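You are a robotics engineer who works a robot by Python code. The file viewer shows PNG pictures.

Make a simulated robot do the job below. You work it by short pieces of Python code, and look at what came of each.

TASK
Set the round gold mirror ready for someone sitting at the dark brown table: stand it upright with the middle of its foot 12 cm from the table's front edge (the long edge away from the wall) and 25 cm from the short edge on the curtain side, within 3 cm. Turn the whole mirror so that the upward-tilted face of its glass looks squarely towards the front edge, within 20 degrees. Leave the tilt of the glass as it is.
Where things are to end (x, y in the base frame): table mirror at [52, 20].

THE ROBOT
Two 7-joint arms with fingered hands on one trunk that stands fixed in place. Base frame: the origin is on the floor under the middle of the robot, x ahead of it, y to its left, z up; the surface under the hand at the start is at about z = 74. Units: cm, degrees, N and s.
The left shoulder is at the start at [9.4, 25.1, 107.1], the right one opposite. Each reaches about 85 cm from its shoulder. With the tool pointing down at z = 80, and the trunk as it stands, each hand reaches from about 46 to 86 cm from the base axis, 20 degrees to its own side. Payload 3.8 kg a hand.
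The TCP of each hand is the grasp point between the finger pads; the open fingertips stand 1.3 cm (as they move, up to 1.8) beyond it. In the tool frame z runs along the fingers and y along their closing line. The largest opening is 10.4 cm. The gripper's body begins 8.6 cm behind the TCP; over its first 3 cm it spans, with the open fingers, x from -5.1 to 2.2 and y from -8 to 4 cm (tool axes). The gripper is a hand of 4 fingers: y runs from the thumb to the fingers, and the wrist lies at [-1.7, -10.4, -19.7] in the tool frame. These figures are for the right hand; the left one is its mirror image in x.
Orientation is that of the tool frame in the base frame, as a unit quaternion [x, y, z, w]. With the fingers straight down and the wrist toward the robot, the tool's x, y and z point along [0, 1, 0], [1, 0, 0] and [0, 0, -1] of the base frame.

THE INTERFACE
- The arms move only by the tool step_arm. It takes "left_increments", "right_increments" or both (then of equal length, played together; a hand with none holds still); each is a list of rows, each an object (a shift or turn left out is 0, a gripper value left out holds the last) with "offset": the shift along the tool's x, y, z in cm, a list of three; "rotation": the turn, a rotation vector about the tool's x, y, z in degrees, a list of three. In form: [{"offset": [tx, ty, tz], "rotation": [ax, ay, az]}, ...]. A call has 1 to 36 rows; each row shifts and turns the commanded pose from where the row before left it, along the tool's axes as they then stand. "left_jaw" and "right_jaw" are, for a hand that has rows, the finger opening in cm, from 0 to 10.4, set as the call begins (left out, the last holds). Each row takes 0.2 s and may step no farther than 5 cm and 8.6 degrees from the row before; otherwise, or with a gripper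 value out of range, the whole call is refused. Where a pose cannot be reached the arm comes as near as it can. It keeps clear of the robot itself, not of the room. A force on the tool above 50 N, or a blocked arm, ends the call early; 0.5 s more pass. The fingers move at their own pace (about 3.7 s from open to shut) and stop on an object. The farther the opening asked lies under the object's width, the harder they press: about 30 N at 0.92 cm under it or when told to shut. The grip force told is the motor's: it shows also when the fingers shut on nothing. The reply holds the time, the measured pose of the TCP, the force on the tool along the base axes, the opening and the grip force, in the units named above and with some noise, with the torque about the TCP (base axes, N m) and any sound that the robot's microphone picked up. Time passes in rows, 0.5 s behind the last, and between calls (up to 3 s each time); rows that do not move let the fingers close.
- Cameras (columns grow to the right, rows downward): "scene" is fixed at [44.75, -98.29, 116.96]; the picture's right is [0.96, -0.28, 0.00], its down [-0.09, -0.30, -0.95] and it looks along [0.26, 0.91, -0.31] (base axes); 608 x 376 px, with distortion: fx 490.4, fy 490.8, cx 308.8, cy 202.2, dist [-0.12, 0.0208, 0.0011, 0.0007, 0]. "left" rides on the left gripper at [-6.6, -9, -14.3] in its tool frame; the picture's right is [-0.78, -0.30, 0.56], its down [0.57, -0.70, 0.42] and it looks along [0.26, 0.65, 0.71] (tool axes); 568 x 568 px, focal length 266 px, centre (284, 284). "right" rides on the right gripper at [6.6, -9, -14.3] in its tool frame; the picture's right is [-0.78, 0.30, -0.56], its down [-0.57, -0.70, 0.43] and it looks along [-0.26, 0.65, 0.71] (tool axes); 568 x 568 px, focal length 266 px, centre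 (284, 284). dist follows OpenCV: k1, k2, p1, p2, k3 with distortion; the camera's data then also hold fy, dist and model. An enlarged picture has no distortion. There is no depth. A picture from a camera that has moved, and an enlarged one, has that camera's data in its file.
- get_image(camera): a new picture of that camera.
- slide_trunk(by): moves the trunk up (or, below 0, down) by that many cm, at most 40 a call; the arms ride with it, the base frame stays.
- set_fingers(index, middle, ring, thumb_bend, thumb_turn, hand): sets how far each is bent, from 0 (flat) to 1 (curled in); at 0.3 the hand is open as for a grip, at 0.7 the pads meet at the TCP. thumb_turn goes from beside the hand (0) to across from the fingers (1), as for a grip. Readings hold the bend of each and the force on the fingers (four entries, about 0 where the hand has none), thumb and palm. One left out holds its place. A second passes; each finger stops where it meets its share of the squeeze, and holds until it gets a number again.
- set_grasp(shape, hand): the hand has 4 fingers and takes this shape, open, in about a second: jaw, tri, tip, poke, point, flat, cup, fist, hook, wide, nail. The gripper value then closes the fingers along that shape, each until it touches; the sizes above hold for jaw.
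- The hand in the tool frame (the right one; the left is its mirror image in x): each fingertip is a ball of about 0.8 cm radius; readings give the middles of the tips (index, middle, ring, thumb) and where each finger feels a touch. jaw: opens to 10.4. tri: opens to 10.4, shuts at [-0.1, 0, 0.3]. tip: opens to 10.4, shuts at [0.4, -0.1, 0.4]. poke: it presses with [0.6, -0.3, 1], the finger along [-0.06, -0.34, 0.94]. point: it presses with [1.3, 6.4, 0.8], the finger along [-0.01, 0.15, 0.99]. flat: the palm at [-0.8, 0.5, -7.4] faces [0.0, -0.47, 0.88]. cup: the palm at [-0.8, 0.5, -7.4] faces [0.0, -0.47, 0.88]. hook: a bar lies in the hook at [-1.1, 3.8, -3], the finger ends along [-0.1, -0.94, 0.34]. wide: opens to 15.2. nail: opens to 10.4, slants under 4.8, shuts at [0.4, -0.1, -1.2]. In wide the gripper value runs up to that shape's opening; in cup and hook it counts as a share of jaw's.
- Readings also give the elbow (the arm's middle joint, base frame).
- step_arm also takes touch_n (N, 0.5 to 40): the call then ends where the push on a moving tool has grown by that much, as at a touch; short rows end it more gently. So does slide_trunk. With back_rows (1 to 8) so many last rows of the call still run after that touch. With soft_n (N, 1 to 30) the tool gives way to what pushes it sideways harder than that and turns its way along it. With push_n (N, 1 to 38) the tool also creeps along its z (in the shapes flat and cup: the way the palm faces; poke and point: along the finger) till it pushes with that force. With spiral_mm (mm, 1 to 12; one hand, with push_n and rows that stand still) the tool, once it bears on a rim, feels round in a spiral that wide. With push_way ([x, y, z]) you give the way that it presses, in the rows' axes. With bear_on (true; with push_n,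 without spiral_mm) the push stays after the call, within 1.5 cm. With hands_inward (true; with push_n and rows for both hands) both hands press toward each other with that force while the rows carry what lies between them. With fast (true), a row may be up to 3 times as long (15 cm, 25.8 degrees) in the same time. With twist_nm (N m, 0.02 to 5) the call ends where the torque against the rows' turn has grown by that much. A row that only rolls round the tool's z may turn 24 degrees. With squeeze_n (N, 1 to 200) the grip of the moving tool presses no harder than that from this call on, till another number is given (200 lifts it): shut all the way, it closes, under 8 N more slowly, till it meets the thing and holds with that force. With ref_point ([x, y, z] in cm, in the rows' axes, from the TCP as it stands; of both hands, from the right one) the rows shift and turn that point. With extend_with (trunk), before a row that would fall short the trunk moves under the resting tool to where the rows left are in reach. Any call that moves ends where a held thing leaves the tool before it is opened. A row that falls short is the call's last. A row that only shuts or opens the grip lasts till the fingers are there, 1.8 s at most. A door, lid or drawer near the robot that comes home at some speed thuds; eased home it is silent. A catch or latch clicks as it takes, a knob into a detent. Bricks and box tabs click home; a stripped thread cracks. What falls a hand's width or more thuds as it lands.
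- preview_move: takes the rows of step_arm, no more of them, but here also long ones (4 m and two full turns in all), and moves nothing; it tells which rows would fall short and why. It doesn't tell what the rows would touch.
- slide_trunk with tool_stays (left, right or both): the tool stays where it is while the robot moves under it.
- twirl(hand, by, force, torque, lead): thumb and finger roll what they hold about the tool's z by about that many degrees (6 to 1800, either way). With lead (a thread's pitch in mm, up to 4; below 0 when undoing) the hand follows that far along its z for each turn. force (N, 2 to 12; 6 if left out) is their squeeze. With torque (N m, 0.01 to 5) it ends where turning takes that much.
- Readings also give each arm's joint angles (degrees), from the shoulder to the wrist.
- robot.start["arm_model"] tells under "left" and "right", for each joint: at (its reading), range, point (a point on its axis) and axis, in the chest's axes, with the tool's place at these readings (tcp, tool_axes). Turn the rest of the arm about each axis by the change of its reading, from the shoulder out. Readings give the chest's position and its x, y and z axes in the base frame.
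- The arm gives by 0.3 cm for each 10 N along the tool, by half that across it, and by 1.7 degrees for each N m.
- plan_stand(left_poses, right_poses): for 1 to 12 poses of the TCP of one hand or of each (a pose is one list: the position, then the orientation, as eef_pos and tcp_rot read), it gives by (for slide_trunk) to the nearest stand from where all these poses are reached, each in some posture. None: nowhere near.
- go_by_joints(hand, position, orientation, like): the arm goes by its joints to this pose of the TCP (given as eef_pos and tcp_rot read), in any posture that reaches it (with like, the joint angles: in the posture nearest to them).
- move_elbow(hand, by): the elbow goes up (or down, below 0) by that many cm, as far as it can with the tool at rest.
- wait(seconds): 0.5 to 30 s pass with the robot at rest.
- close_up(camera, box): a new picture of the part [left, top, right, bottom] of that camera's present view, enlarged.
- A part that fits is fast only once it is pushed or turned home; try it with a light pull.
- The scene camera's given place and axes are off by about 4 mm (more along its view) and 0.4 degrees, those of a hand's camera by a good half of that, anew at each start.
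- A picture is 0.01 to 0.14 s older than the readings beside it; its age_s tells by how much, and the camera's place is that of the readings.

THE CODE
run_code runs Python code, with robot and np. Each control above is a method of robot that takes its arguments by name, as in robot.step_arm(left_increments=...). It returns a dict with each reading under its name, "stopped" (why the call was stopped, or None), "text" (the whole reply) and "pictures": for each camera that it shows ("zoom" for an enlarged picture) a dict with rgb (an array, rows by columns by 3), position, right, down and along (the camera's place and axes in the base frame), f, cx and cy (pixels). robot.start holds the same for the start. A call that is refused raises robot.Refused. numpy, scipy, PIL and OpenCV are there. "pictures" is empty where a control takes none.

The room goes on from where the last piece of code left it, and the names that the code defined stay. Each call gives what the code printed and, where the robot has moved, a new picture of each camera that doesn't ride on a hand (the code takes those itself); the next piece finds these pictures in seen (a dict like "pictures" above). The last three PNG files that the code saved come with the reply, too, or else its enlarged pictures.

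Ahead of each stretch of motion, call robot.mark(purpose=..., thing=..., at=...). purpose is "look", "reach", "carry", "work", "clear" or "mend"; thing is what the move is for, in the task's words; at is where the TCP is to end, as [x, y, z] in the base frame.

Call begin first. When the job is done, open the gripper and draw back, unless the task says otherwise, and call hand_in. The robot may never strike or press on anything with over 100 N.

Request:
begin()

```text
The code runs in /workdir/runs/start0.
t: 0.0
left_eef_pos: [43.17, 41.29, 95.75]
left_tcp_rot: [0.707, 0.707, 0.0, 0.0]
left_contact_force: [-0.5, -0.5, -0.1]
left_torque: [-0.04, 0.02, 0.0]
left_grip_width: 10.39
left_grasp_force: 0.0
left_shape: jaw
left_bend: [0.3, 0.3, 0.3, 0.3, 0.98]
left_finger forces: [0.0, 0.0, 0.0, 0.1, 0.0, 0.1]
left_fingertips: [[-1.13, 5.91, 0.33], [1.14, 6.02, 0.39], [3.45, 5.95, -0.01], [0.02, -5.96, 0.11]]
left_joint angles: [17.4, 68.3, 27.2, 132.8, 72.4, -98.3, 30.9]
left_elbow: [13.05, 55.47, 96.8]
right_eef_pos: [52.06, -2.03, 97.09]
right_tcp_rot: [0.707, 0.708, -0.001, 0.001]
right_contact_force: [-0.4, 1.2, 0.0]
right_torque: [-0.02, -0.03, -0.01]
right_grip_width: 10.37
right_grasp_force: 0.0
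right_shape: jaw
right_bend: [0.3, 0.3, 0.3, 0.3, 0.98]
right_finger forces: [0.0, 0.0, 0.1, 0.0, 0.0, 0.0]
right_fingertips: [[1.27, 5.94, 0.26], [-1.06, 6.02, 0.42], [-3.55, 5.89, -0.01], [0.02, -6.02, 0.1]]
right_joint angles: [117.9, 20.5, -89.3, 112.0, -110.3, 91.1, -88.8]
right_elbow: [39.32, -33.79, 116.11]
trunk travel left (down, up): [-22.5, 53.1]
chest position: [7.71, 0.14, 107.44]
chest axes: [[0.9797, -0.0004, -0.2006], [0.0002, 1.0, -0.0012], [0.2006, 0.0011, 0.9797]]
at 0 s; pictures: scene
```

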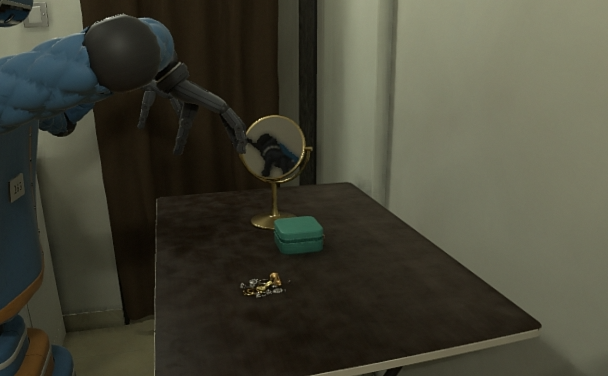

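```python
from PIL import Image
print(robot.start.keys())
print(robot.start['arm_model'])
def save(p,name,scale=1):
    im=Image.fromarray(np.asarray(p['rgb']).astype(np.uint8))
    if scale!=1: im=im.resize((int(im.width*scale),int(im.height*scale)),Image.LANCZOS)
    im.save(name)
L0=robot.get_image(camera='left')['pictures']['left']
R0=robot.get_image(camera='right')['pictures']['right']
Z0=robot.close_up(camera='scene',box=[215,105,345,245])['pictures']['zoom']
for p in (L0,R0,Z0): print({k:v for k,v in p.items() if k!='rgb'},p['rgb'].shape)
save(L0,'l0.png',1.5);save(R0,'r0.png',1.5);save(Z0,'z0.png')
```

```text
dict_keys(['stopped', 'text', 't', 'left_eef_pos', 'left_tcp_rot', 'left_contact_force', 'left_torque', 'left_grip_width', 'left_grasp_force', 'left_shape', 'left_bend', 'left_finger forces', 'left_fingertips', 'left_joint angles', 'left_elbow', 'right_eef_pos', 'right_tcp_rot', 'right_contact_force', 'right_torque', 'right_grip_width', 'right_grasp_force', 'right_shape', 'right_bend', 'right_finger forces', 'right_fingertips', 'right_joint angles', 'right_elbow', 'trunk travel left (down, up)', 'chest position', 'chest axes', 'pictures', 'arm_model'])
{'left': {'at': [17.35, 68.28, 27.2, 132.83, 72.42, -98.3, 30.86], 'range': [[-66.0, 170.0], [-23.0, 147.0], [-147.0, 147.0], [2.0, 144.0], [-164.0, 164.0], [-115.0, 115.0], [-172.0, 172.0]], 'point': [[1.58, 18.03, 0.05], [1.58, 24.94, 0.06], [2.66, 33.93, -3.34], [7.3, 55.4, -9.28], [13.3, 52.92, -1.71], [22.44, 42.63, 13.12], [26.58, 42.64, 9.5]], 'axis': [[0.0002, -1.0, -0.0012], [0.9534, -0.0001, 0.3018], [-0.1115, -0.9295, 0.3517], [0.6853, -0.3282, -0.6501], [-0.4521, 0.5082, -0.7331], [-0.3374, -0.8582, -0.3869], [-0.7518, -0.0017, 0.6594]], 'slides': [False, False, False, False, False, False, False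], 'tcp': [36.67, 40.99, -4.0], 'tool_axes': [[-0.001, 1.0, 0.0015], [0.9791, 0.0007, 0.2035], [0.2035, 0.0016, -0.9791]]}, 'right': {'at': [117.95, 20.45, -89.32, 112.0, -110.3, 91.15, -88.75], 'range': [[-66.0, 170.0], [-23.0, 147.0], [-147.0, 147.0], [2.0, 144.0], [-164.0, 164.0], [-115.0, 115.0], [-172.0, 172.0]], 'point': [[1.59, -18.29, 0.01], [1.59, -25.19, 0.0], [9.58, -28.58, 4.28], [29.12, -33.7, 14.77], [31.44, -24.1, 16.16], [30.85, -3.87, 16.12], [34.98, -3.87, 12.49]], 'axis': [[0.0002, -1.0, -0.0012], [0.4719, 0.0011, -0.8816], [0.8261, -0.3498, 0.4418], [-0.4755, -0.0122, 0.8796], [-0.0292, 0.9996, -0.0019], [-0.6596, -0.0207, -0.7513], [0.7515, 0.0007, -0.6597]], 'slides': [False, False, False, False, False, False, False], 'tcp': [45.07, -2.17, -1.0], 'tool_axes': [[0.0002, 1.0, 0.0013], [0.9792, -0.0005, 0.2031], [0.2031, 0.0012, -0.9792]]}}
{'position': array([ 34.27,  34.45, 110.23]), 'right': array([-0.2962, -0.7764, -0.5563]), 'down': array([-0.7009,  0.5724, -0.4256]), 'along': array([ 0.6488,  0.2638, -0.7138]), 'f': 265.7, 'cx': 284.0, 'cy': 284.0, 'age_s': 0.03} (568, 568, 3)
{'position': array([ 43.02,   4.67, 111.46]), 'right': array([ 0.2964, -0.7751,  0.558 ]), 'down': array([-0.7019, -0.5731, -0.4231]), 'along': array([ 0.6477, -0.2663, -0.7138]), 'f': 265.7, 'cx': 284.0, 'cy': 284.0, 'age_s': 0.042} (568, 568, 3)
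{'position': array([ 44.75, -98.29, 116.96]), 'right': array([ 0.9613, -0.2756,  0.    ]), 'down': array([-0.0864, -0.3014, -0.9496]), 'along': array([ 0.2617,  0.9128, -0.3136]), 'f': 1312.2, 'cx': 382.1, 'cy': 262.5, 'age_s': 0.083} (378, 608, 3)
at 0 s; pictures: l0.png, r0.png, z0.png
```

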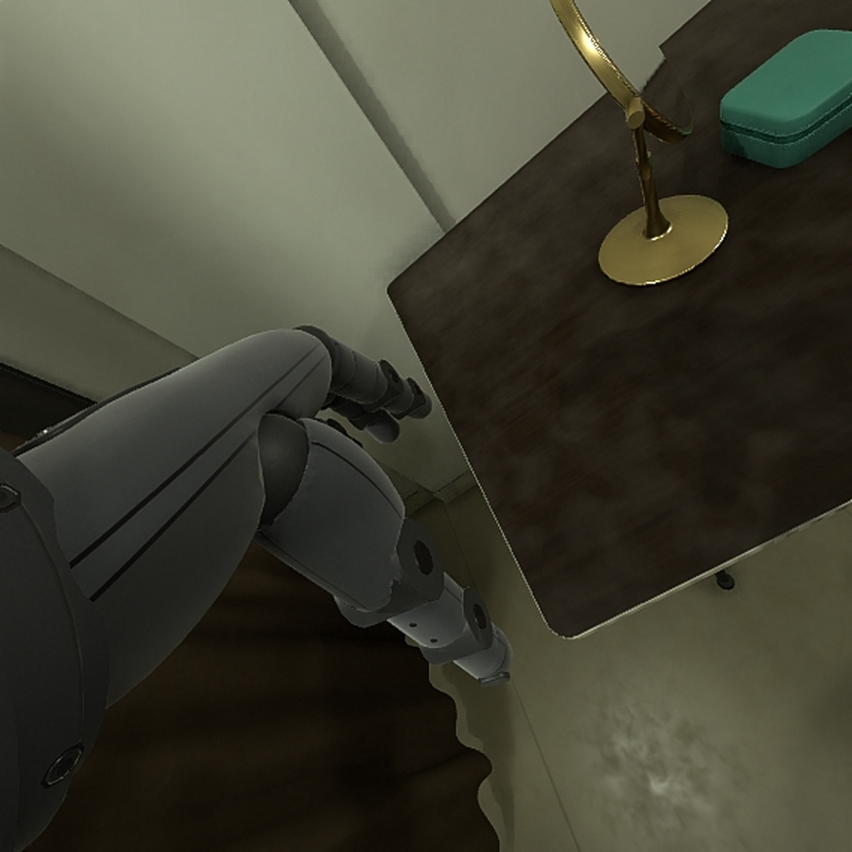

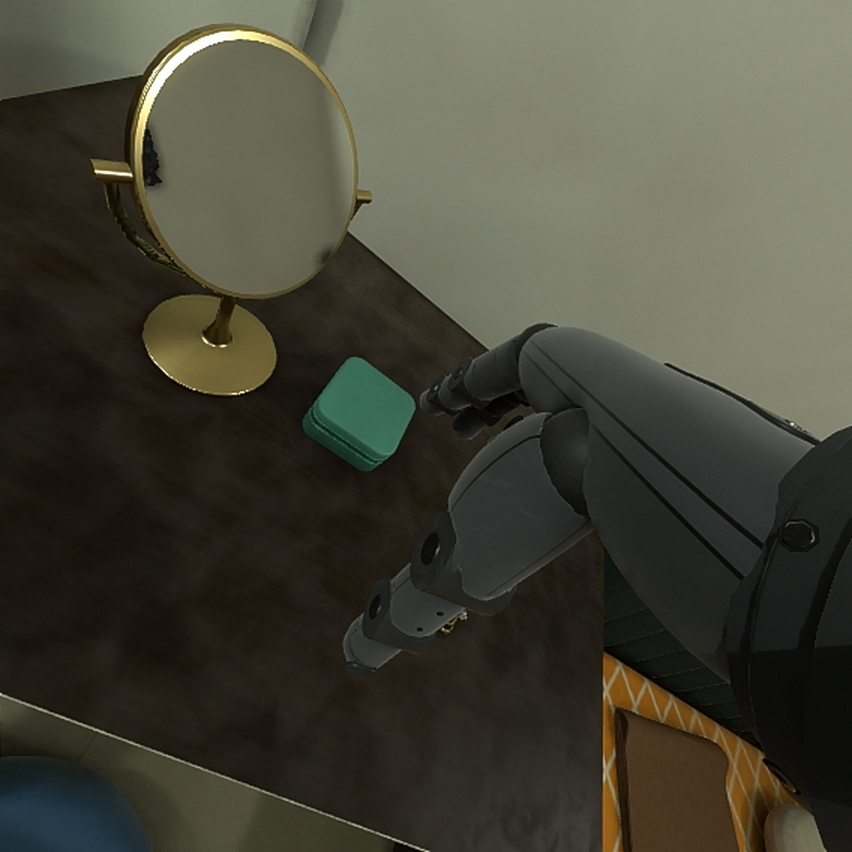

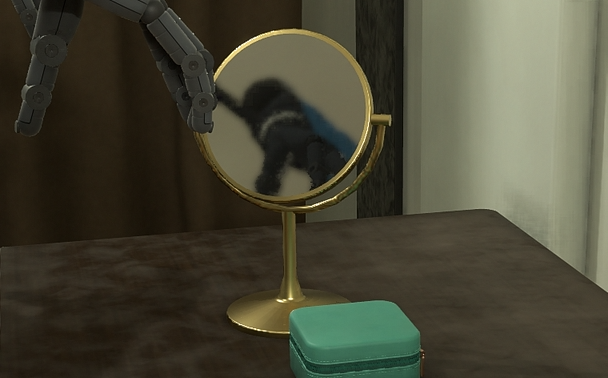

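```python
ZS=robot.close_up(camera='scene',box=[225,105,325,240])['pictures']['zoom']
ZL=robot.close_up(camera='left',box=[340,0,540,200])['pictures']['zoom']
ZR=robot.close_up(camera='right',box=[30,5,300,275])['pictures']['zoom']
for p in (ZS,ZL,ZR): print({k:v for k,v in p.items() if k!='rgb'},p['rgb'].shape)
save(ZS,'zs.png',2);save(ZL,'zl.png',2);save(ZR,'zr.png',2)
print({k:v for k,v in robot.start['pictures']['scene'].items() if k!='rgb'})
```

```text
{'position': array([ 44.75, -98.29, 116.96]), 'right': array([ 0.9613, -0.2756,  0.    ]), 'down': array([-0.0864, -0.3014, -0.9496]), 'along': array([ 0.2617,  0.9128, -0.3136]), 'f': 1361.5, 'cx': 398.7, 'cy': 272.1, 'age_s': 0.083} (378, 608, 3)
{'position': array([ 34.27,  34.45, 110.23]), 'right': array([-0.2962, -0.7764, -0.5563]), 'down': array([-0.7009,  0.5724, -0.4256]), 'along': array([ 0.6488,  0.2638, -0.7138]), 'f': 754.7, 'cx': -159.0, 'cy': 806.6, 'age_s': 0.03} (568, 568, 3)
{'position': array([ 43.02,   4.67, 111.46]), 'right': array([ 0.2964, -0.7751,  0.558 ]), 'down': array([-0.7019, -0.5731, -0.4231]), 'along': array([ 0.6477, -0.2663, -0.7138]), 'f': 559.0, 'cx': 534.3, 'cy': 586.9, 'age_s': 0.042} (568, 568, 3)
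{'position': array([ 44.75, -98.29, 116.96]), 'right': array([ 0.9613, -0.2756,  0.    ]), 'down': array([-0.0864, -0.3014, -0.9496]), 'along': array([ 0.2617,  0.9128, -0.3136]), 'f': 490.4, 'cx': 308.8, 'cy': 202.2, 'fy': 490.8, 'dist': array([-0.12  ,  0.0208,  0.0011,  0.0007,  0.    ]), 'model': 'radial', 'age_s': 0.083}
at 0 s; pictures: zs.png, zl.png, zr.png
```

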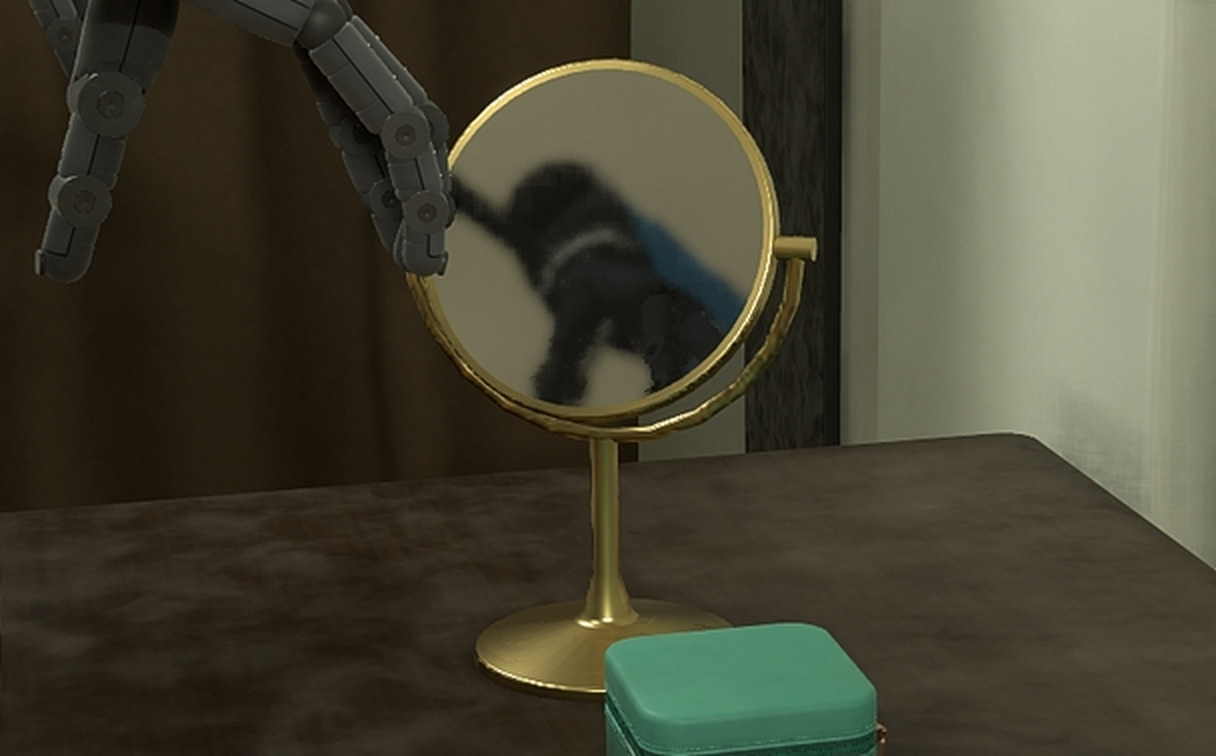

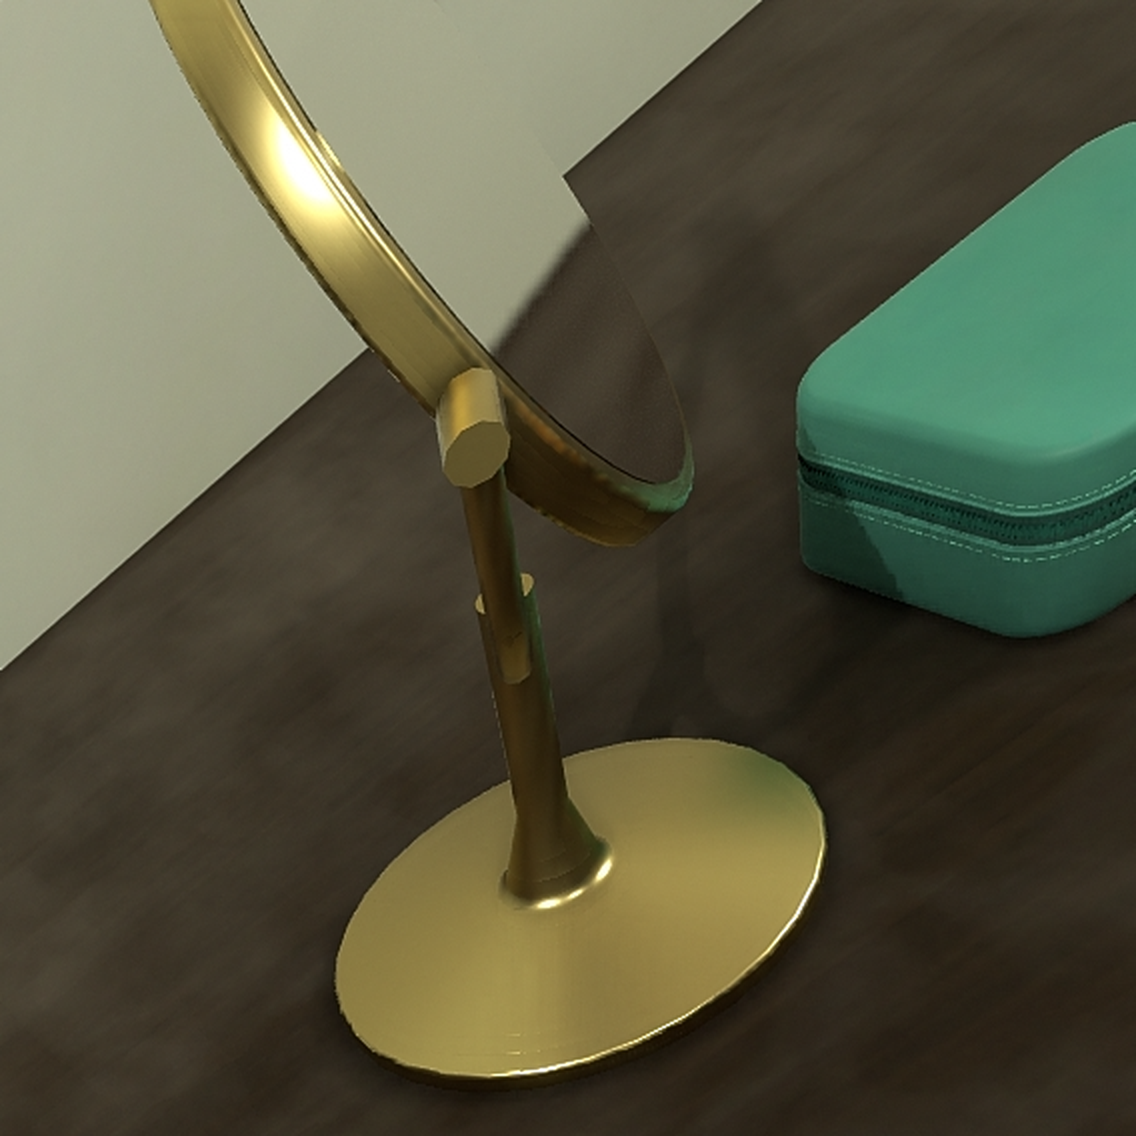

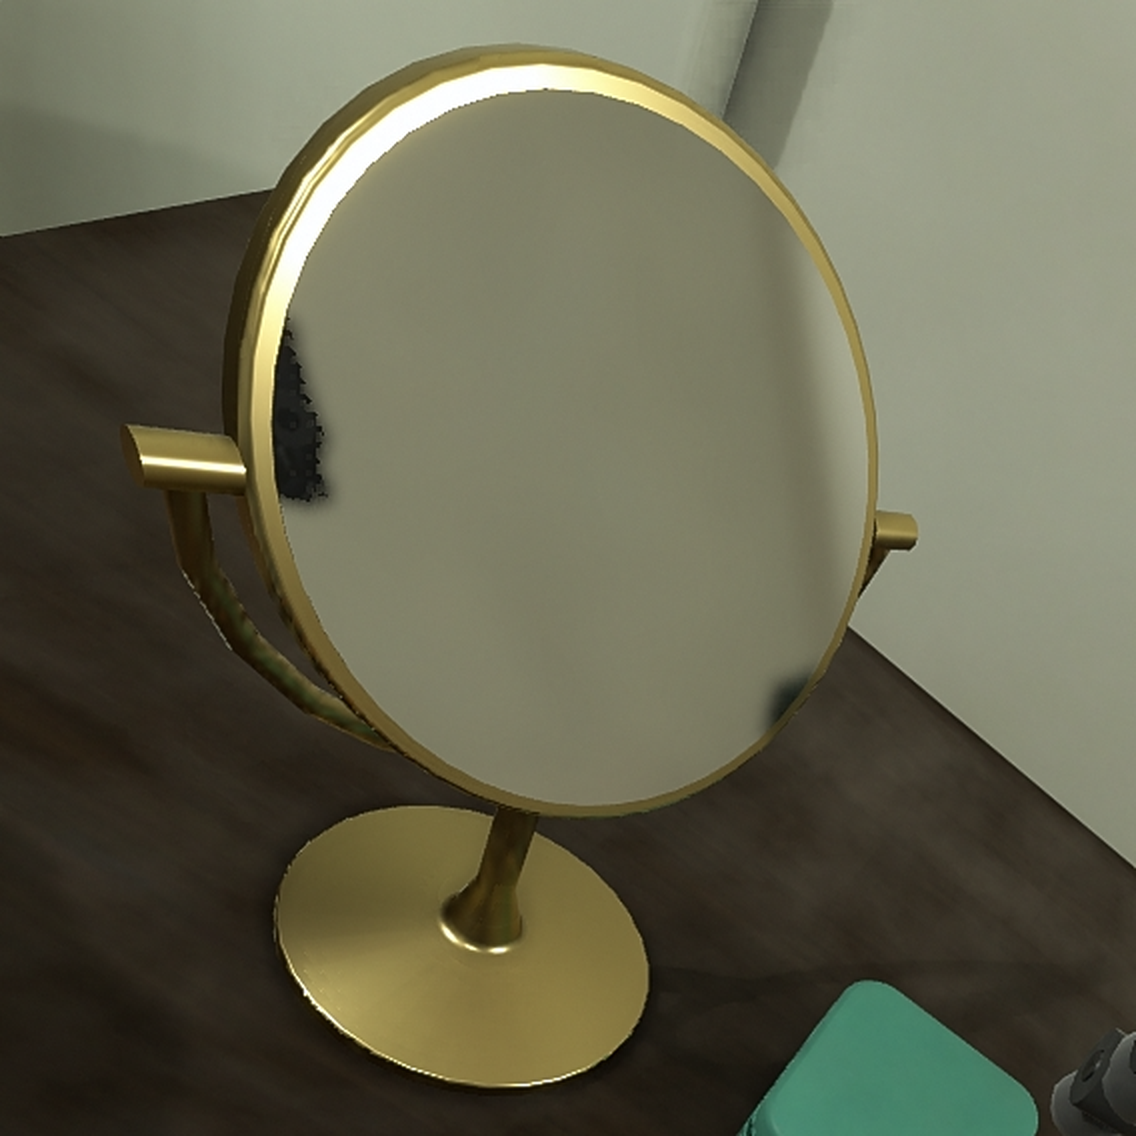

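```python
import cv2
from scipy.spatial.transform import Rotation as Rot
from scipy.optimize import least_squares
np.set_printoptions(precision=2,suppress=True)
S0=robot.start['pictures']['scene']
def ray(p,u,v,s=1):
    u=(u+0.5)/s-0.5 ; v=(v+0.5)/s-0.5
    if 'dist' in p:
        K=np.array([[p['f'],0,p['cx']],[0,p['fy'],p['cy']],[0,0,1]])
        x,y=cv2.undistortPoints(np.array([[[u,v]]],float),K,np.array(p['dist'],float))[0,0]
    else:
        x=(u-p['cx'])/p['f'];y=(v-p['cy'])/p['f']
    d=x*np.array(p['right'])+y*np.array(p['down'])+np.array(p['along'])
    return np.array(p['position'],float),d/np.linalg.norm(d)
def proj(p,X,s=1):
    X=np.atleast_2d(X)-np.array(p['position'])
    x=X@p['right']/(X@p['along']);y=X@p['down']/(X@p['along'])
    if 'dist' in p:
        k1,k2,p1,p2,k3=p['dist'];r=x*x+y*y;g=1+k1*r+k2*r*r
        x,y=x*g+2*p1*x*y+p2*(r+2*x*x),y*g+p1*(r+2*y*y)+2*p2*x*y
    return (np.stack([x*p['f']+p['cx'],y*p.get('fy',p['f'])+p['cy']],1)+0.5)*s-0.5
def tri(*rs):
    A=np.zeros((3,3));b=np.zeros(3)
    for o,d in rs:
        M=np.eye(3)-np.outer(d,d);A+=M;b+=M@o
    X=np.linalg.solve(A,b)
    return X,np.array([np.linalg.norm(np.cross(X-o,d)) for o,d in rs])
def onz(r,z):
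    o,d=r;return o+d*(z-o[2])/d[2]
print('stem base',tri(ray(ZS,608,615,2),ray(ZL,556,868,2),ray(ZR,482,918,2)))
print('stem top',tri(ray(ZS,603,438,2),ray(ZL,505,595,2)))
print('pivot near end',tri(ray(ZL,475,454,2),ray(ZR,130,455,2)))
print('pivot far end',tri(ray(ZS,815,248,2),ray(ZR,914,531,2)))
print('table corner far',tri(ray(S0,352,182),ray(L0,385,290,1.5)))
print('table corner near',tri(ray(S0,156,197),ray(L0,553,643,1.5)))
for uv in [(385,290),(553,643),(700,568),(850,499),(470,470),(500,185)]: print('L',onz(ray(L0,*uv,1.5),74))
for uv in [(0,693),(430,851),(603,600),(603,800),(400,276)]: print('R',onz(ray(R0,*uv,1.5),74))
for uv in [(156,197),(352,182),(541,323),(155,370),(262,288)]: print('S',onz(ray(S0,*uv),74))
for uv in [(354,354),(418,400),(379,462),(313,412)]: print('box',onz(ray(R0,*uv,1.5),79))
```

```text
stem base (array([68.48, 15.11, 75.75]), array([0.29, 0.2 , 0.25]))
stem top (array([68.43, 14.95, 84.  ]), array([0.23, 0.23]))
pivot near end (array([60.12, 19.81, 93.19]), array([0.03, 0.03]))
pivot far end (array([76.75, 10.38, 92.95]), array([0.2, 0.2]))
table corner far (array([100.51,  45.15,  73.33]), array([0.08, 0.08]))
table corner near (array([39.42, 45.06, 73.71]), array([0.49, 0.49]))
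L [99.47 44.98 74.  ]
L [39.87 45.05 74.  ]
L [39.97 32.54 74.  ]
L [39.66 22.47 74.  ]
L [58.05 45.1  74.  ]
L [100.25  19.78  74.  ]
R [39.75  8.88 74.  ]
R [ 39.87 -23.9   74.  ]
R [ 70.25 -44.83  74.  ]
R [ 48.27 -45.13  74.  ]
R [99.6   4.72 74.  ]
S [38.99 43.78 74.  ]
S [99.54 42.72 74.  ]
S [ 99.73 -44.02  74.  ]
S [ 39.55 -38.77  74.  ]
S [ 58.56 -19.02  74.  ]
box [74.73  3.71 79.  ]
box [75.03 -5.22 79.  ]
box [64.83 -4.29 79.  ]
box [65.31  3.7  79.  ]
at 0 s; pictures: none, as the robot has not moved
```

```python
# glass rim (inner edge of frame) fit
gR=[(550,91),(430,118),(330,215),(285,320),(273,430),(290,540),(340,660),(420,750),(520,798),(600,806),(700,783),(790,715),(850,610),(870,490),(858,370),(810,250),(740,165),(650,108)]
gS=[(612,69),(540,84),(480,128),(700,96),(750,160),(767,235),(752,310),(705,372),(640,401),(585,408),(520,392),(460,342),(435,285)]
def circ_res(q,obs):
    c=q[:3];az,el,r=q[3:]
    n=np.array([np.cos(el)*np.cos(az),np.cos(el)*np.sin(az),np.sin(el)]);out=[]
    for p,pts,s in obs:
        for uv in pts:
            o,d=ray(p,*uv,s);X=o+d*((c-o)@n)/(d@n);out.append(np.linalg.norm(X-c)-r)
    return out
f=least_squares(circ_res,[68.3,14.8,93.2,np.radians(-120),0.3,7.3],args=([(ZR,gR,2),(ZS,gS,2)],))
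print('glass',f.x[:3],np.degrees(f.x[3:5]),f.x[5],np.std(f.fun))
fL=[(335,975),(360,895),(440,820),(600,746),(700,738),(790,770),(826,835),(800,920),(720,995),(600,1055),(480,1077),(380,1055)]
fR=[(277,915),(300,848),(370,811),(440,806),(580,853),(635,920),(649,980),(620,1045),(520,1085),(420,1070),(320,1005)]
f2=least_squares(lambda q:circ_res(np.r_[q[:3],0,np.pi/2,q[3]],[(ZL,fL,2),(ZR,fR,2)]),[68.4,15.1,74.4,5.6])
print('foot',f2.x,np.std(f2.fun))
# stem profile in scene
for v,(a,b) in {440:(590,617),500:(591,619),570:(593,620),600:(586,628),620:(580,638)}.items():
    o,d=ray(ZS,(a+b)/2,v,2);t=(15.05-o[1])/d[1];print(v,o+d*t,(b-a)/2/ZS['f']*t*(d@ZS['along']))
print('curtain bottom',onz(ray(S0,130,323),2),onz(ray(L0,440,480,1.5),2),onz(ray(L0,495,800,1.5),2))
def Rleft(psi,th):
    psi,th=np.radians([psi,th])
    z=np.array([np.cos(th)*np.cos(psi),np.cos(th)*np.sin(psi),-np.sin(th)]);y=np.array([-np.sin(psi),np.cos(psi),0])
    return Rot.from_matrix(np.c_[np.cross(y,z),y,z])
def rows_from(p0,R0_,poses):
    rows=[];p=np.array(p0,float);R=R0_
    for q,Q in poses:
        rows.append({'offset':[float(a) for a in R.inv().apply(np.array(q)-p)],'rotation':[float(a) for a in (R.inv()*Q).as_rotvec(degrees=True)]})
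        p=np.array(q,float);R=Q
    return rows
from scipy.spatial.transform import Slerp
p0=np.array(robot.start['left_eef_pos']);Q0=Rot.from_quat(robot.start['left_tcp_rot'])
stem=np.array([68.45,15.1,80.5])
for psi in (-30,-20):
    Qg=Rleft(psi,12);Qe=Rleft(psi-60.4,12)
    pre=stem-12*Qg.apply([0,0,1]);end=np.array([52,20,80.5])
    print(psi,np.degrees((Q0.inv()*Qg).magnitude()))
    r=robot.preview_move(left_increments=rows_from(p0,Q0,[(pre,Qg),(stem,Qg),(stem+[0,0,3],Qg),(end+[0,0,3],Qe),(end,Qe),(end-13*Qe.apply([0,0,1]),Qe)]))
    print(r['text'])
ZH=robot.close_up(camera='scene',box=[130,50,260,165])['pictures']['zoom'];save(ZH,'zh.png',2)
```

```text
glass [68.35 14.8  92.89] [-120.17   23.87] 7.481862775020223 0.12401113786425223
foot [68.5  15.14 74.74  5.94] 0.07813800442705765
440 [68.33 15.05 83.69] 1.1904521057751067
500 [68.33 15.05 80.92] 1.2434922733573972
570 [68.33 15.05 77.64] 1.209276376352321
600 [68.32 15.05 76.22] 1.887946297872632
620 [68.39 15.05 75.25] 2.613985723185416
curtain bottom [19.98 97.19  2.  ] [108.77  77.48   2.  ] [28.94 94.13  2.  ]
-30 95.39757816820095
every row is in reach
left fingertips at the last pose, as now bent (base frame): [[58.0, 32.0, 84.5], [58.1, 32.4, 82.3], [58.1, 33.3, 80.0], [46.1, 32.5, 83.4]]
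-20 100.92238604255343
left hand would fall short: row 1 (row 1: joint 4 at its end (1 is at the shoulder); short by 16.2 cm and 56.0 degrees; another posture of the arm reaches the last pose; with extend_with the robot looks for a place from which the rows are in reach)
left fingertips at the last pose, as now bent (base frame): [[55.8, 32.8, 84.5], [55.8, 33.2, 82.3], [55.7, 34.1, 80.0], [44.0, 31.3, 83.4]]
at 0 s; pictures: scene, zh.png
```

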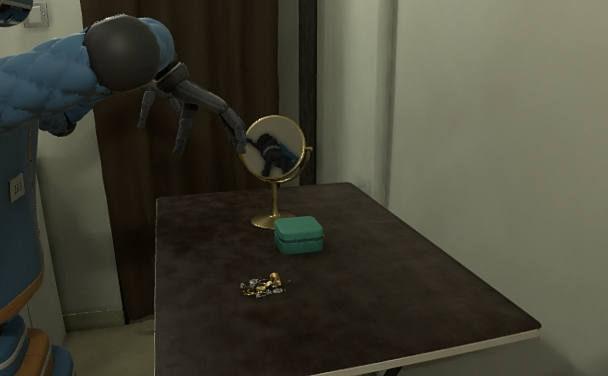

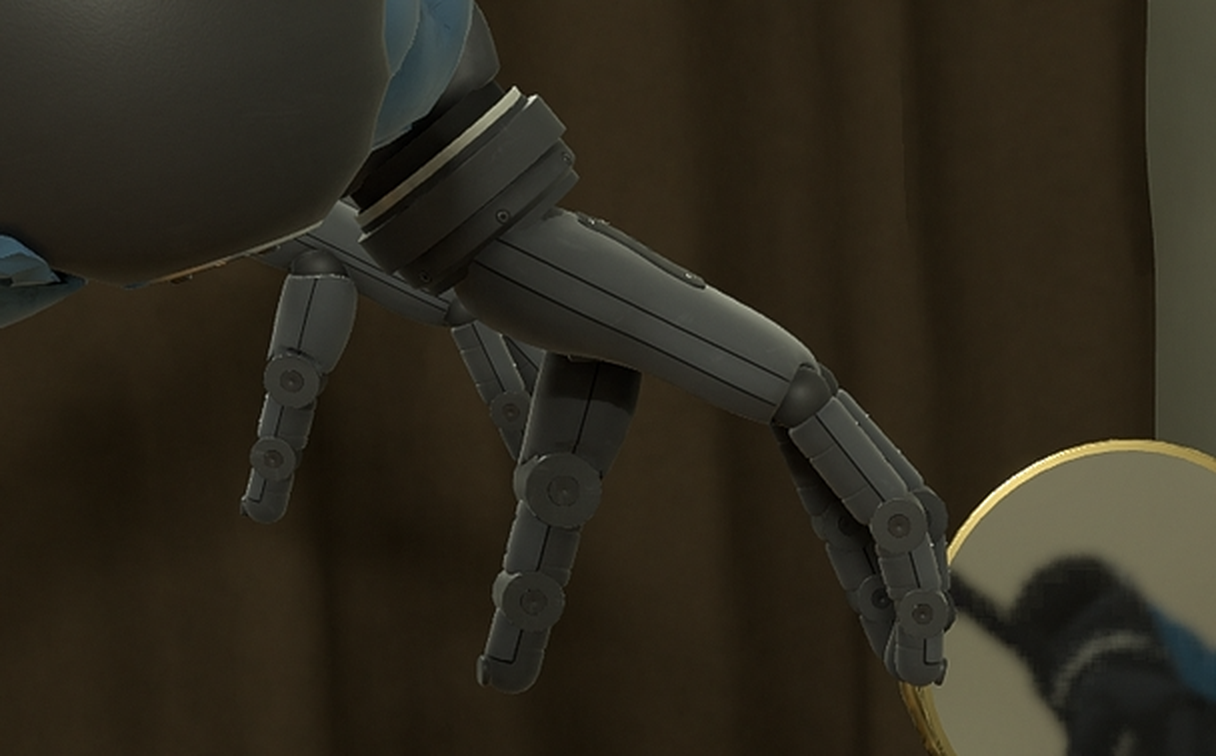

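```python
print([k for k in r.keys()])
AM=robot.start['arm_model']['left']
Cp=np.array(robot.start['chest position']);CA=np.array(robot.start['chest axes']).T
def fk(q):
    R=np.eye(3);t=np.zeros(3);pts=[]
    for i in range(7):
        a=np.array(AM['axis'][i]);a=a/np.linalg.norm(a);p=np.array(AM['point'][i])
        pts.append(Cp+CA@(R@p+t))
        Ri=Rot.from_rotvec(a*np.radians(q[i]-AM['at'][i])).as_matrix()
        t=R@(p-Ri@p)+t;R=R@Ri
    return Cp+CA@(R@np.array(AM['tcp'])+t),Rot.from_matrix(CA@R@np.array(AM['tool_axes']).T),np.array(pts)
lo,hi=np.array(AM['range']).T
def ik(p,Q,q0,w=0.02,ez=None):
    def res(q):
        P,R,pts=fk(q)
        e=[] if ez is None else [0.05*(pts[3][2]-ez)]
        return np.r_[P-p,(Q.inv()*R).as_rotvec(degrees=True),w*(q-q0),e]
    s=least_squares(res,np.clip(q0,lo+1e-3,hi-1e-3),bounds=(lo,hi));return s.x,np.linalg.norm(s.fun[:6])
q0=np.array(AM['at'])
for psi,th in ((-30,15),(-55,15),(-70,15),(-80,15)):
    Qg=Rleft(psi,th);Qe=Rleft(psi-60,th);pre=stem-12*Qg.apply([0,0,1])
    key=[(p0,Q0),(pre,Qg),(stem,Qg),(end,Qe),(end-10*Qe.apply([0,0,1]),Qe)]
    q=q0.copy();print('psi',psi)
    for (a,A),(b,B) in zip(key[:-1],key[1:]):
        sl=Slerp([0,1],Rot.concatenate([A,B]))
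        for k,t in enumerate(np.linspace(0,1,13)[1:]):
            q,e=ik(a+(b-a)*t,sl(t),q,ez=92)
            if k in(5,11): print('  ',q.round(0),round(e,2),fk(q)[2][3].round(0),fk(q)[2][5].round(0))
    print(robot.preview_move(left_increments=rows_from(p0,Q0,key[1:]))['text'].split('\n')[0])
```

```text
['stopped', 'text', 'left hand would fall short', 'left fingertips at the last pose, as now bent (base frame)', 'pictures']
psi -30
   [  9.  51.   9. 140.  35. -72.  75.] 0.02 [11. 50. 87.] [ 33.  36. 102.]
   [ 20.  35. -34. 125. -31. -63. 143.] 0.03 [16. 42. 80.] [36. 22. 87.]
   [ 47.  41. -65. 113. -28. -71. 165.] 0.01 [26. 44. 87.] [41. 19. 86.]
   [ 58.  34. -75.  99. -25. -70. 172.] 0.01 [31. 41. 88.] [46. 16. 84.]
   [ 46.  56. -65. 111. -30. -29. 172.] 0.02 [22. 50. 91.] [41. 29. 84.]
   [ 28.  63. -41. 106. -32.  19. 167.] 0.01 [16. 53. 92.] [42. 39. 84.]
   [ 22.  66. -32. 102. -28.  27. 165.] 0.0 [14. 54. 93.] [42. 44. 85.]
   [ 16.  68. -22.  98. -28.  35. 166.] 0.01 [13. 54. 94.] [42. 49. 87.]
every row is in reach
psi -55
   [ 14.  52.  13. 127.  58. -68.  54.] 0.01 [13. 51. 88.] [ 37.  42. 103.]
   [ 16.  37. -11. 112.  27. -28.  93.] 0.03 [14. 44. 81.] [42. 35. 87.]
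   [ 28.  39. -30. 105.   5. -26. 119.] 0.02 [19. 44. 83.] [45. 30. 86.]
   [ 42.  37. -47.  96. -11. -27. 141.] 0.02 [25. 43. 85.] [49. 25. 84.]
   [ 55.  57. -68.  94.  -6.  11. 148.] 0.01 [24. 51. 93.] [48. 36. 84.]
   [ 59.  58. -71.  83. -19.  51. 155.] 0.01 [24. 51. 95.] [51. 42. 84.]
   [ 58.  57. -63.  74. -24.  61. 159.] 0.0 [25. 51. 94.] [53. 46. 85.]
   [ 59.  54. -56.  62. -29.  72. 161.] 0.01 [26. 50. 94.] [55. 51. 87.]
every row is in reach
psi -70
   [ 21.  52.  10. 118.  69. -70.  42.] 0.01 [15. 51. 89.] [ 40.  45. 104.]
   [ 28.  44. -17.  95.  86. -25.  41.] 0.03 [19. 47. 85.] [48. 41. 87.]
   [ 40.  46. -39.  92.  72. -12.  60.] 0.04 [23. 47. 87.] [50. 35. 86.]
   [ 44.  38. -44.  88.  52. -12.  77.] 0.03 [25. 43. 86.] [52. 30. 84.]
   [  85.   52. -108.   79.   22.   35.  131.] 0.02 [ 30.  49. 100.] [53. 38. 84.]
   [ 80.  49. -99.  66.  -6.  69. 145.] 0.01 [31. 47. 98.] [56. 42. 84.]
   [ 75.  45. -84.  51. -16.  81. 151.] 0.01 [32. 46. 96.] [60. 45. 85.]
   [ 78.  33. -77.  22. -23.  99. 150.] 0.09 [36. 40. 96.] [63. 49. 87.]
every row is in reach
psi -80
   [ 27.  51.   7. 112.  74. -73.  35.] 0.01 [17. 50. 89.] [ 43.  46. 104.]
   [ 36.  37. -13.  80. 101. -43.  18.] 0.03 [23. 44. 85.] [53. 44. 87.]
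   [ 43.  42. -35.  80. 111. -27.  17.] 0.01 [25. 45. 87.] [54. 38. 86.]
   [ 51.  40. -51.  79. 117. -16.  16.] 0.01 [28. 44. 88.] [55. 32. 84.]
   [ 54.  41. -49.  67. 138. -56. -11.] 0.01 [28. 45. 90.] [57. 39. 84.]
   [ 63.  38. -57.  54. 140. -90. -21.] 0.01 [31. 43. 92.] [60. 40. 84.]
   [  72.   29.  -57.   28.  136. -103.  -27.] 0.06 [36. 38. 94.] [64. 44. 85.]
   [  79.   24.  -58.   11.  134. -111.  -32.] 3.07 [38. 36. 97.] [65. 46. 88.]
left hand would fall short: row 4 (row 4: joint 6 at its end (1 is at the shoulder); short by 3.7 cm and 0.0 degrees; the last pose is in reach with the trunk moved by -15.0 cm; with extend_with the robot looks for a place from which the rows are in reach)
at 0 s; pictures: scene
```

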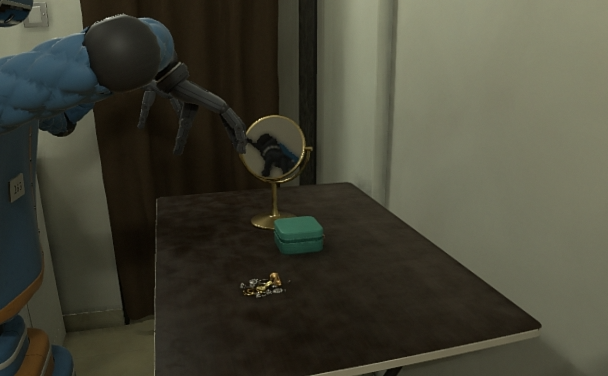

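```python
stem=np.array([68.47,15.1,80.4])
PSI,TH=-53,15
Qg=Rleft(PSI,TH);zg=Qg.apply([0,0,1])
def mirror_pts(c,az):
    a=np.radians(az);el=np.radians(23.9)
    n=np.array([np.cos(el)*np.cos(a),np.cos(el)*np.sin(a),np.sin(el)]);u=np.array([-np.sin(a),np.cos(a),0]);v=np.cross(n,u)
    C=np.array([c[0],c[1],93.0]);t=np.linspace(0,2*np.pi,60)[:,None];h=np.linspace(0,np.pi,40)[:,None]
    g=np.vstack([C+r*(np.cos(t)*u+np.sin(t)*v) for r in (7.9,5,2.5)])
    y=C+9*(np.cos(h)*u-np.sin(h)*np.array([0,0,1]))
    return np.vstack([g,y,C+9.7*u,C-9.7*u])
MP=mirror_pts(stem,-120)
hand=np.array([[-1.2,5.9,.3],[1.1,6,.4],[3.5,6,0],[0,-6,.1],[-1.5,5.3,-3.5],[-1.5,3,-7],[4,3,-7],[0,-4,-5],[0,-3.3,-8.5],[-1.5,-2,-10],[4,-2,-10],[1.7,-7,-15],[1.7,-10.4,-19.7]])
cam=np.array([-6.6,-9,-14.3])
def bez(P,t):
    P=[np.array(a,float) for a in P]
    while len(P)>1:P=[a*(1-t)+b*t for a,b in zip(P[:-1],P[1:])]
    return P[0]
ease=lambda t:0.5*(t*t*(3-2*t))+0.5*t
pre=stem-7*zg
sl=Slerp([0,1],Rot.concatenate([Q0,Qg]));N=20
path1=[]
for t in np.linspace(0,1,N+1)[1:]:
    s=ease(t);path1.append((bez([p0,p0+[7,-1,-3],stem-19*zg,pre],s),sl(ease(min(1,t/0.8)))))
q=q0.copy()
for p,Q in path1:
    H=p+Q.apply(hand);q,e=ik(p,Q,q,ez=90)
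    print(p,round(np.min(np.linalg.norm(H[:,None]-MP,axis=2)),1),round(H[:,2].min(),1),q.round(0))
H=stem+Qg.apply(hand);print(np.min(np.linalg.norm(H[:,None]-MP,axis=2),axis=1),np.min(np.linalg.norm(stem+Qg.apply(cam)-MP,axis=1)))
rows1=rows_from(p0,Q0,path1)
print(max(np.linalg.norm(r_['rotation']) for r_ in rows1),max(np.linalg.norm(r_['offset']) for r_ in rows1))
Qe=Rleft(PSI-60,TH);end=np.array([52,20,80.4])
print(robot.preview_move(left_increments=rows_from(p0,Q0,path1+[(stem,Qg),(stem+[0,0,2.5],Qg),(end+[0,0,2.5],Qe),(end,Qe),(end-12*Qe.apply([0,0,1]),Qe)]))['text'])
```

```text
[43.77 41.18 95.48] 22.8 95.1 [  20.   64.   25.  131.   70. -100.   30.]
[44.52 40.98 95.12] 22.4 94.8 [  22.   60.   26.  130.   68. -101.   30.]
[45.39 40.67 94.66] 21.9 94.3 [  22.   56.   26.  129.   67. -100.   31.]
[46.38 40.21 94.11] 21.3 93.6 [ 21.  53.  27. 129.  66. -97.  32.]
[47.46 39.59 93.45] 20.5 92.8 [ 19.  51.  27. 128.  65. -94.  35.]
[48.63 38.8  92.69] 19.7 91.8 [ 17.  49.  27. 127.  64. -89.  38.]
[49.86 37.83 91.86] 18.8 90.7 [ 15.  47.  26. 127.  63. -83.  41.]
[51.15 36.69 90.95] 17.8 89.5 [ 12.  46.  24. 126.  62. -76.  45.]
[52.46 35.41 90.  ] 16.8 88.2 [ 10.  46.  21. 126.  60. -68.  50.]
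[53.79 33.99 89.02] 15.8 87.0 [  8.  45.  18. 125.  57. -60.  56.]
[55.13 32.48 88.04] 14.8 85.7 [  8.  44.  13. 124.  54. -52.  62.]
[56.44 30.91 87.08] 13.4 84.5 [  8.  43.   8. 123.  48. -46.  68.]
[57.72 29.31 86.17] 11.5 83.3 [  9.  41.   3. 121.  43. -41.  75.]
[58.96 27.73 85.33] 9.9 82.3 [ 11.  39.  -1. 119.  36. -36.  81.]
[60.12 26.21 84.57] 8.4 81.3 [ 12.  37.  -5. 117.  30. -33.  87.]
[61.2  24.77 83.9 ] 7.3 80.5 [ 14.  34.  -8. 114.  25. -31.  92.]
[62.19 23.46 83.33] 6.5 79.9 [ 17.  34. -12. 112.  20. -30.  96.]
[63.06 22.29 82.86] 6.0 79.5 [ 19.  34. -16. 111.  16. -29. 101.]
[63.8  21.3  82.49] 5.7 79.1 [ 21.  34. -19. 109.  12. -29. 105.]
[64.4  20.5  82.21] 5.6 78.8 [ 23.  34. -22. 108.   9. -29. 109.]
[ 5.95  7.41  9.19  6.09  6.18  5.45  8.97  4.22  4.66  4.07  8.8  10.48
 14.94] 6.602822178673615
6.418184448563026 2.2618448072522046
every row is in reach
left fingertips at the last pose, as now bent (base frame): [[61.7, 27.7, 84.8], [62.0, 28.1, 82.6], [62.4, 29.0, 80.4], [51.0, 32.8, 83.7]]
at 0 s; pictures: scene
```

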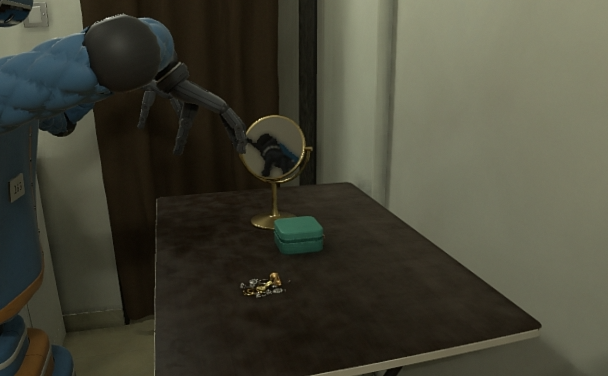

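```python
robot.mark(purpose='reach',thing='round gold mirror (its stem)',at=[float(a) for a in stem])
r=robot.set_grasp(shape='tri',hand='left')
r=robot.step_arm(left_increments=rows1,left_jaw=6.0)
print(r['text'])
L1=robot.get_image(camera='left')['pictures']['left'];save(L1,'l1.png',2)
R1=robot.get_image(camera='right')['pictures']['right'];save(R1,'r1.png',1.5)
Z1=robot.close_up(camera='scene',box=[180,105,330,245])['pictures']['zoom'];save(Z1,'z1.png',2)
```

```text
t: 6.1
left_eef_pos: [64.44, 20.38, 82.44]
left_tcp_rot: [0.355, 0.711, -0.273, 0.543]
left_contact_force: [-0.4, 0.0, -0.2]
left_torque: [0.0, 0.01, 0.0]
left_grip_width: 6.1
left_grasp_force: 0.1
left_shape: tri
left_bend: [0.47, 0.47, 0.95, 0.46, 0.99]
left_finger forces: [0.1, 0.1, 0.0, 0.1, 0.0, 0.0]
left_fingertips: [[-1.08, 3.85, 0.4], [1.11, 3.78, 0.4], [3.05, -0.75, -5.42], [0.07, -3.87, 0.25]]
left_joint angles: [18.1, 12.3, -1.5, 109.2, 28.3, -38.3, 67.3]
left_elbow: [16.21, 31.95, 76.38]
right_eef_pos: [52.05, -2.06, 97.06]
right_tcp_rot: [0.707, 0.708, -0.001, 0.001]
right_contact_force: [-0.5, 0.6, 0.0]
right_torque: [-0.01, -0.01, 0.02]
right_grip_width: 10.37
right_grasp_force: 0.1
right_shape: jaw
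right_bend: [0.3, 0.3, 0.3, 0.3, 0.98]
right_finger forces: [0.1, 0.0, 0.0, 0.0, 0.0, 0.0]
right_fingertips: [[1.27, 5.94, 0.26], [-1.06, 6.02, 0.42], [-3.55, 5.89, -0.01], [0.02, -6.02, 0.1]]
right_joint angles: [117.9, 20.3, -89.4, 112.0, -110.3, 91.2, -88.7]
right_elbow: [39.32, -33.6, 116.08]
left joints allow a turn about the tool's z of: [330.0, -140.0]
trunk travel left (down, up): [-22.5, 53.1]
chest position: [7.95, 0.22, 107.56]
chest axes: [[0.9797, -0.0001, -0.2006], [0.0, 1.0, -0.0004], [0.2006, 0.0004, 0.9797]]
at 6 s; pictures: scene, l1.png, r1.png, z1.png
```

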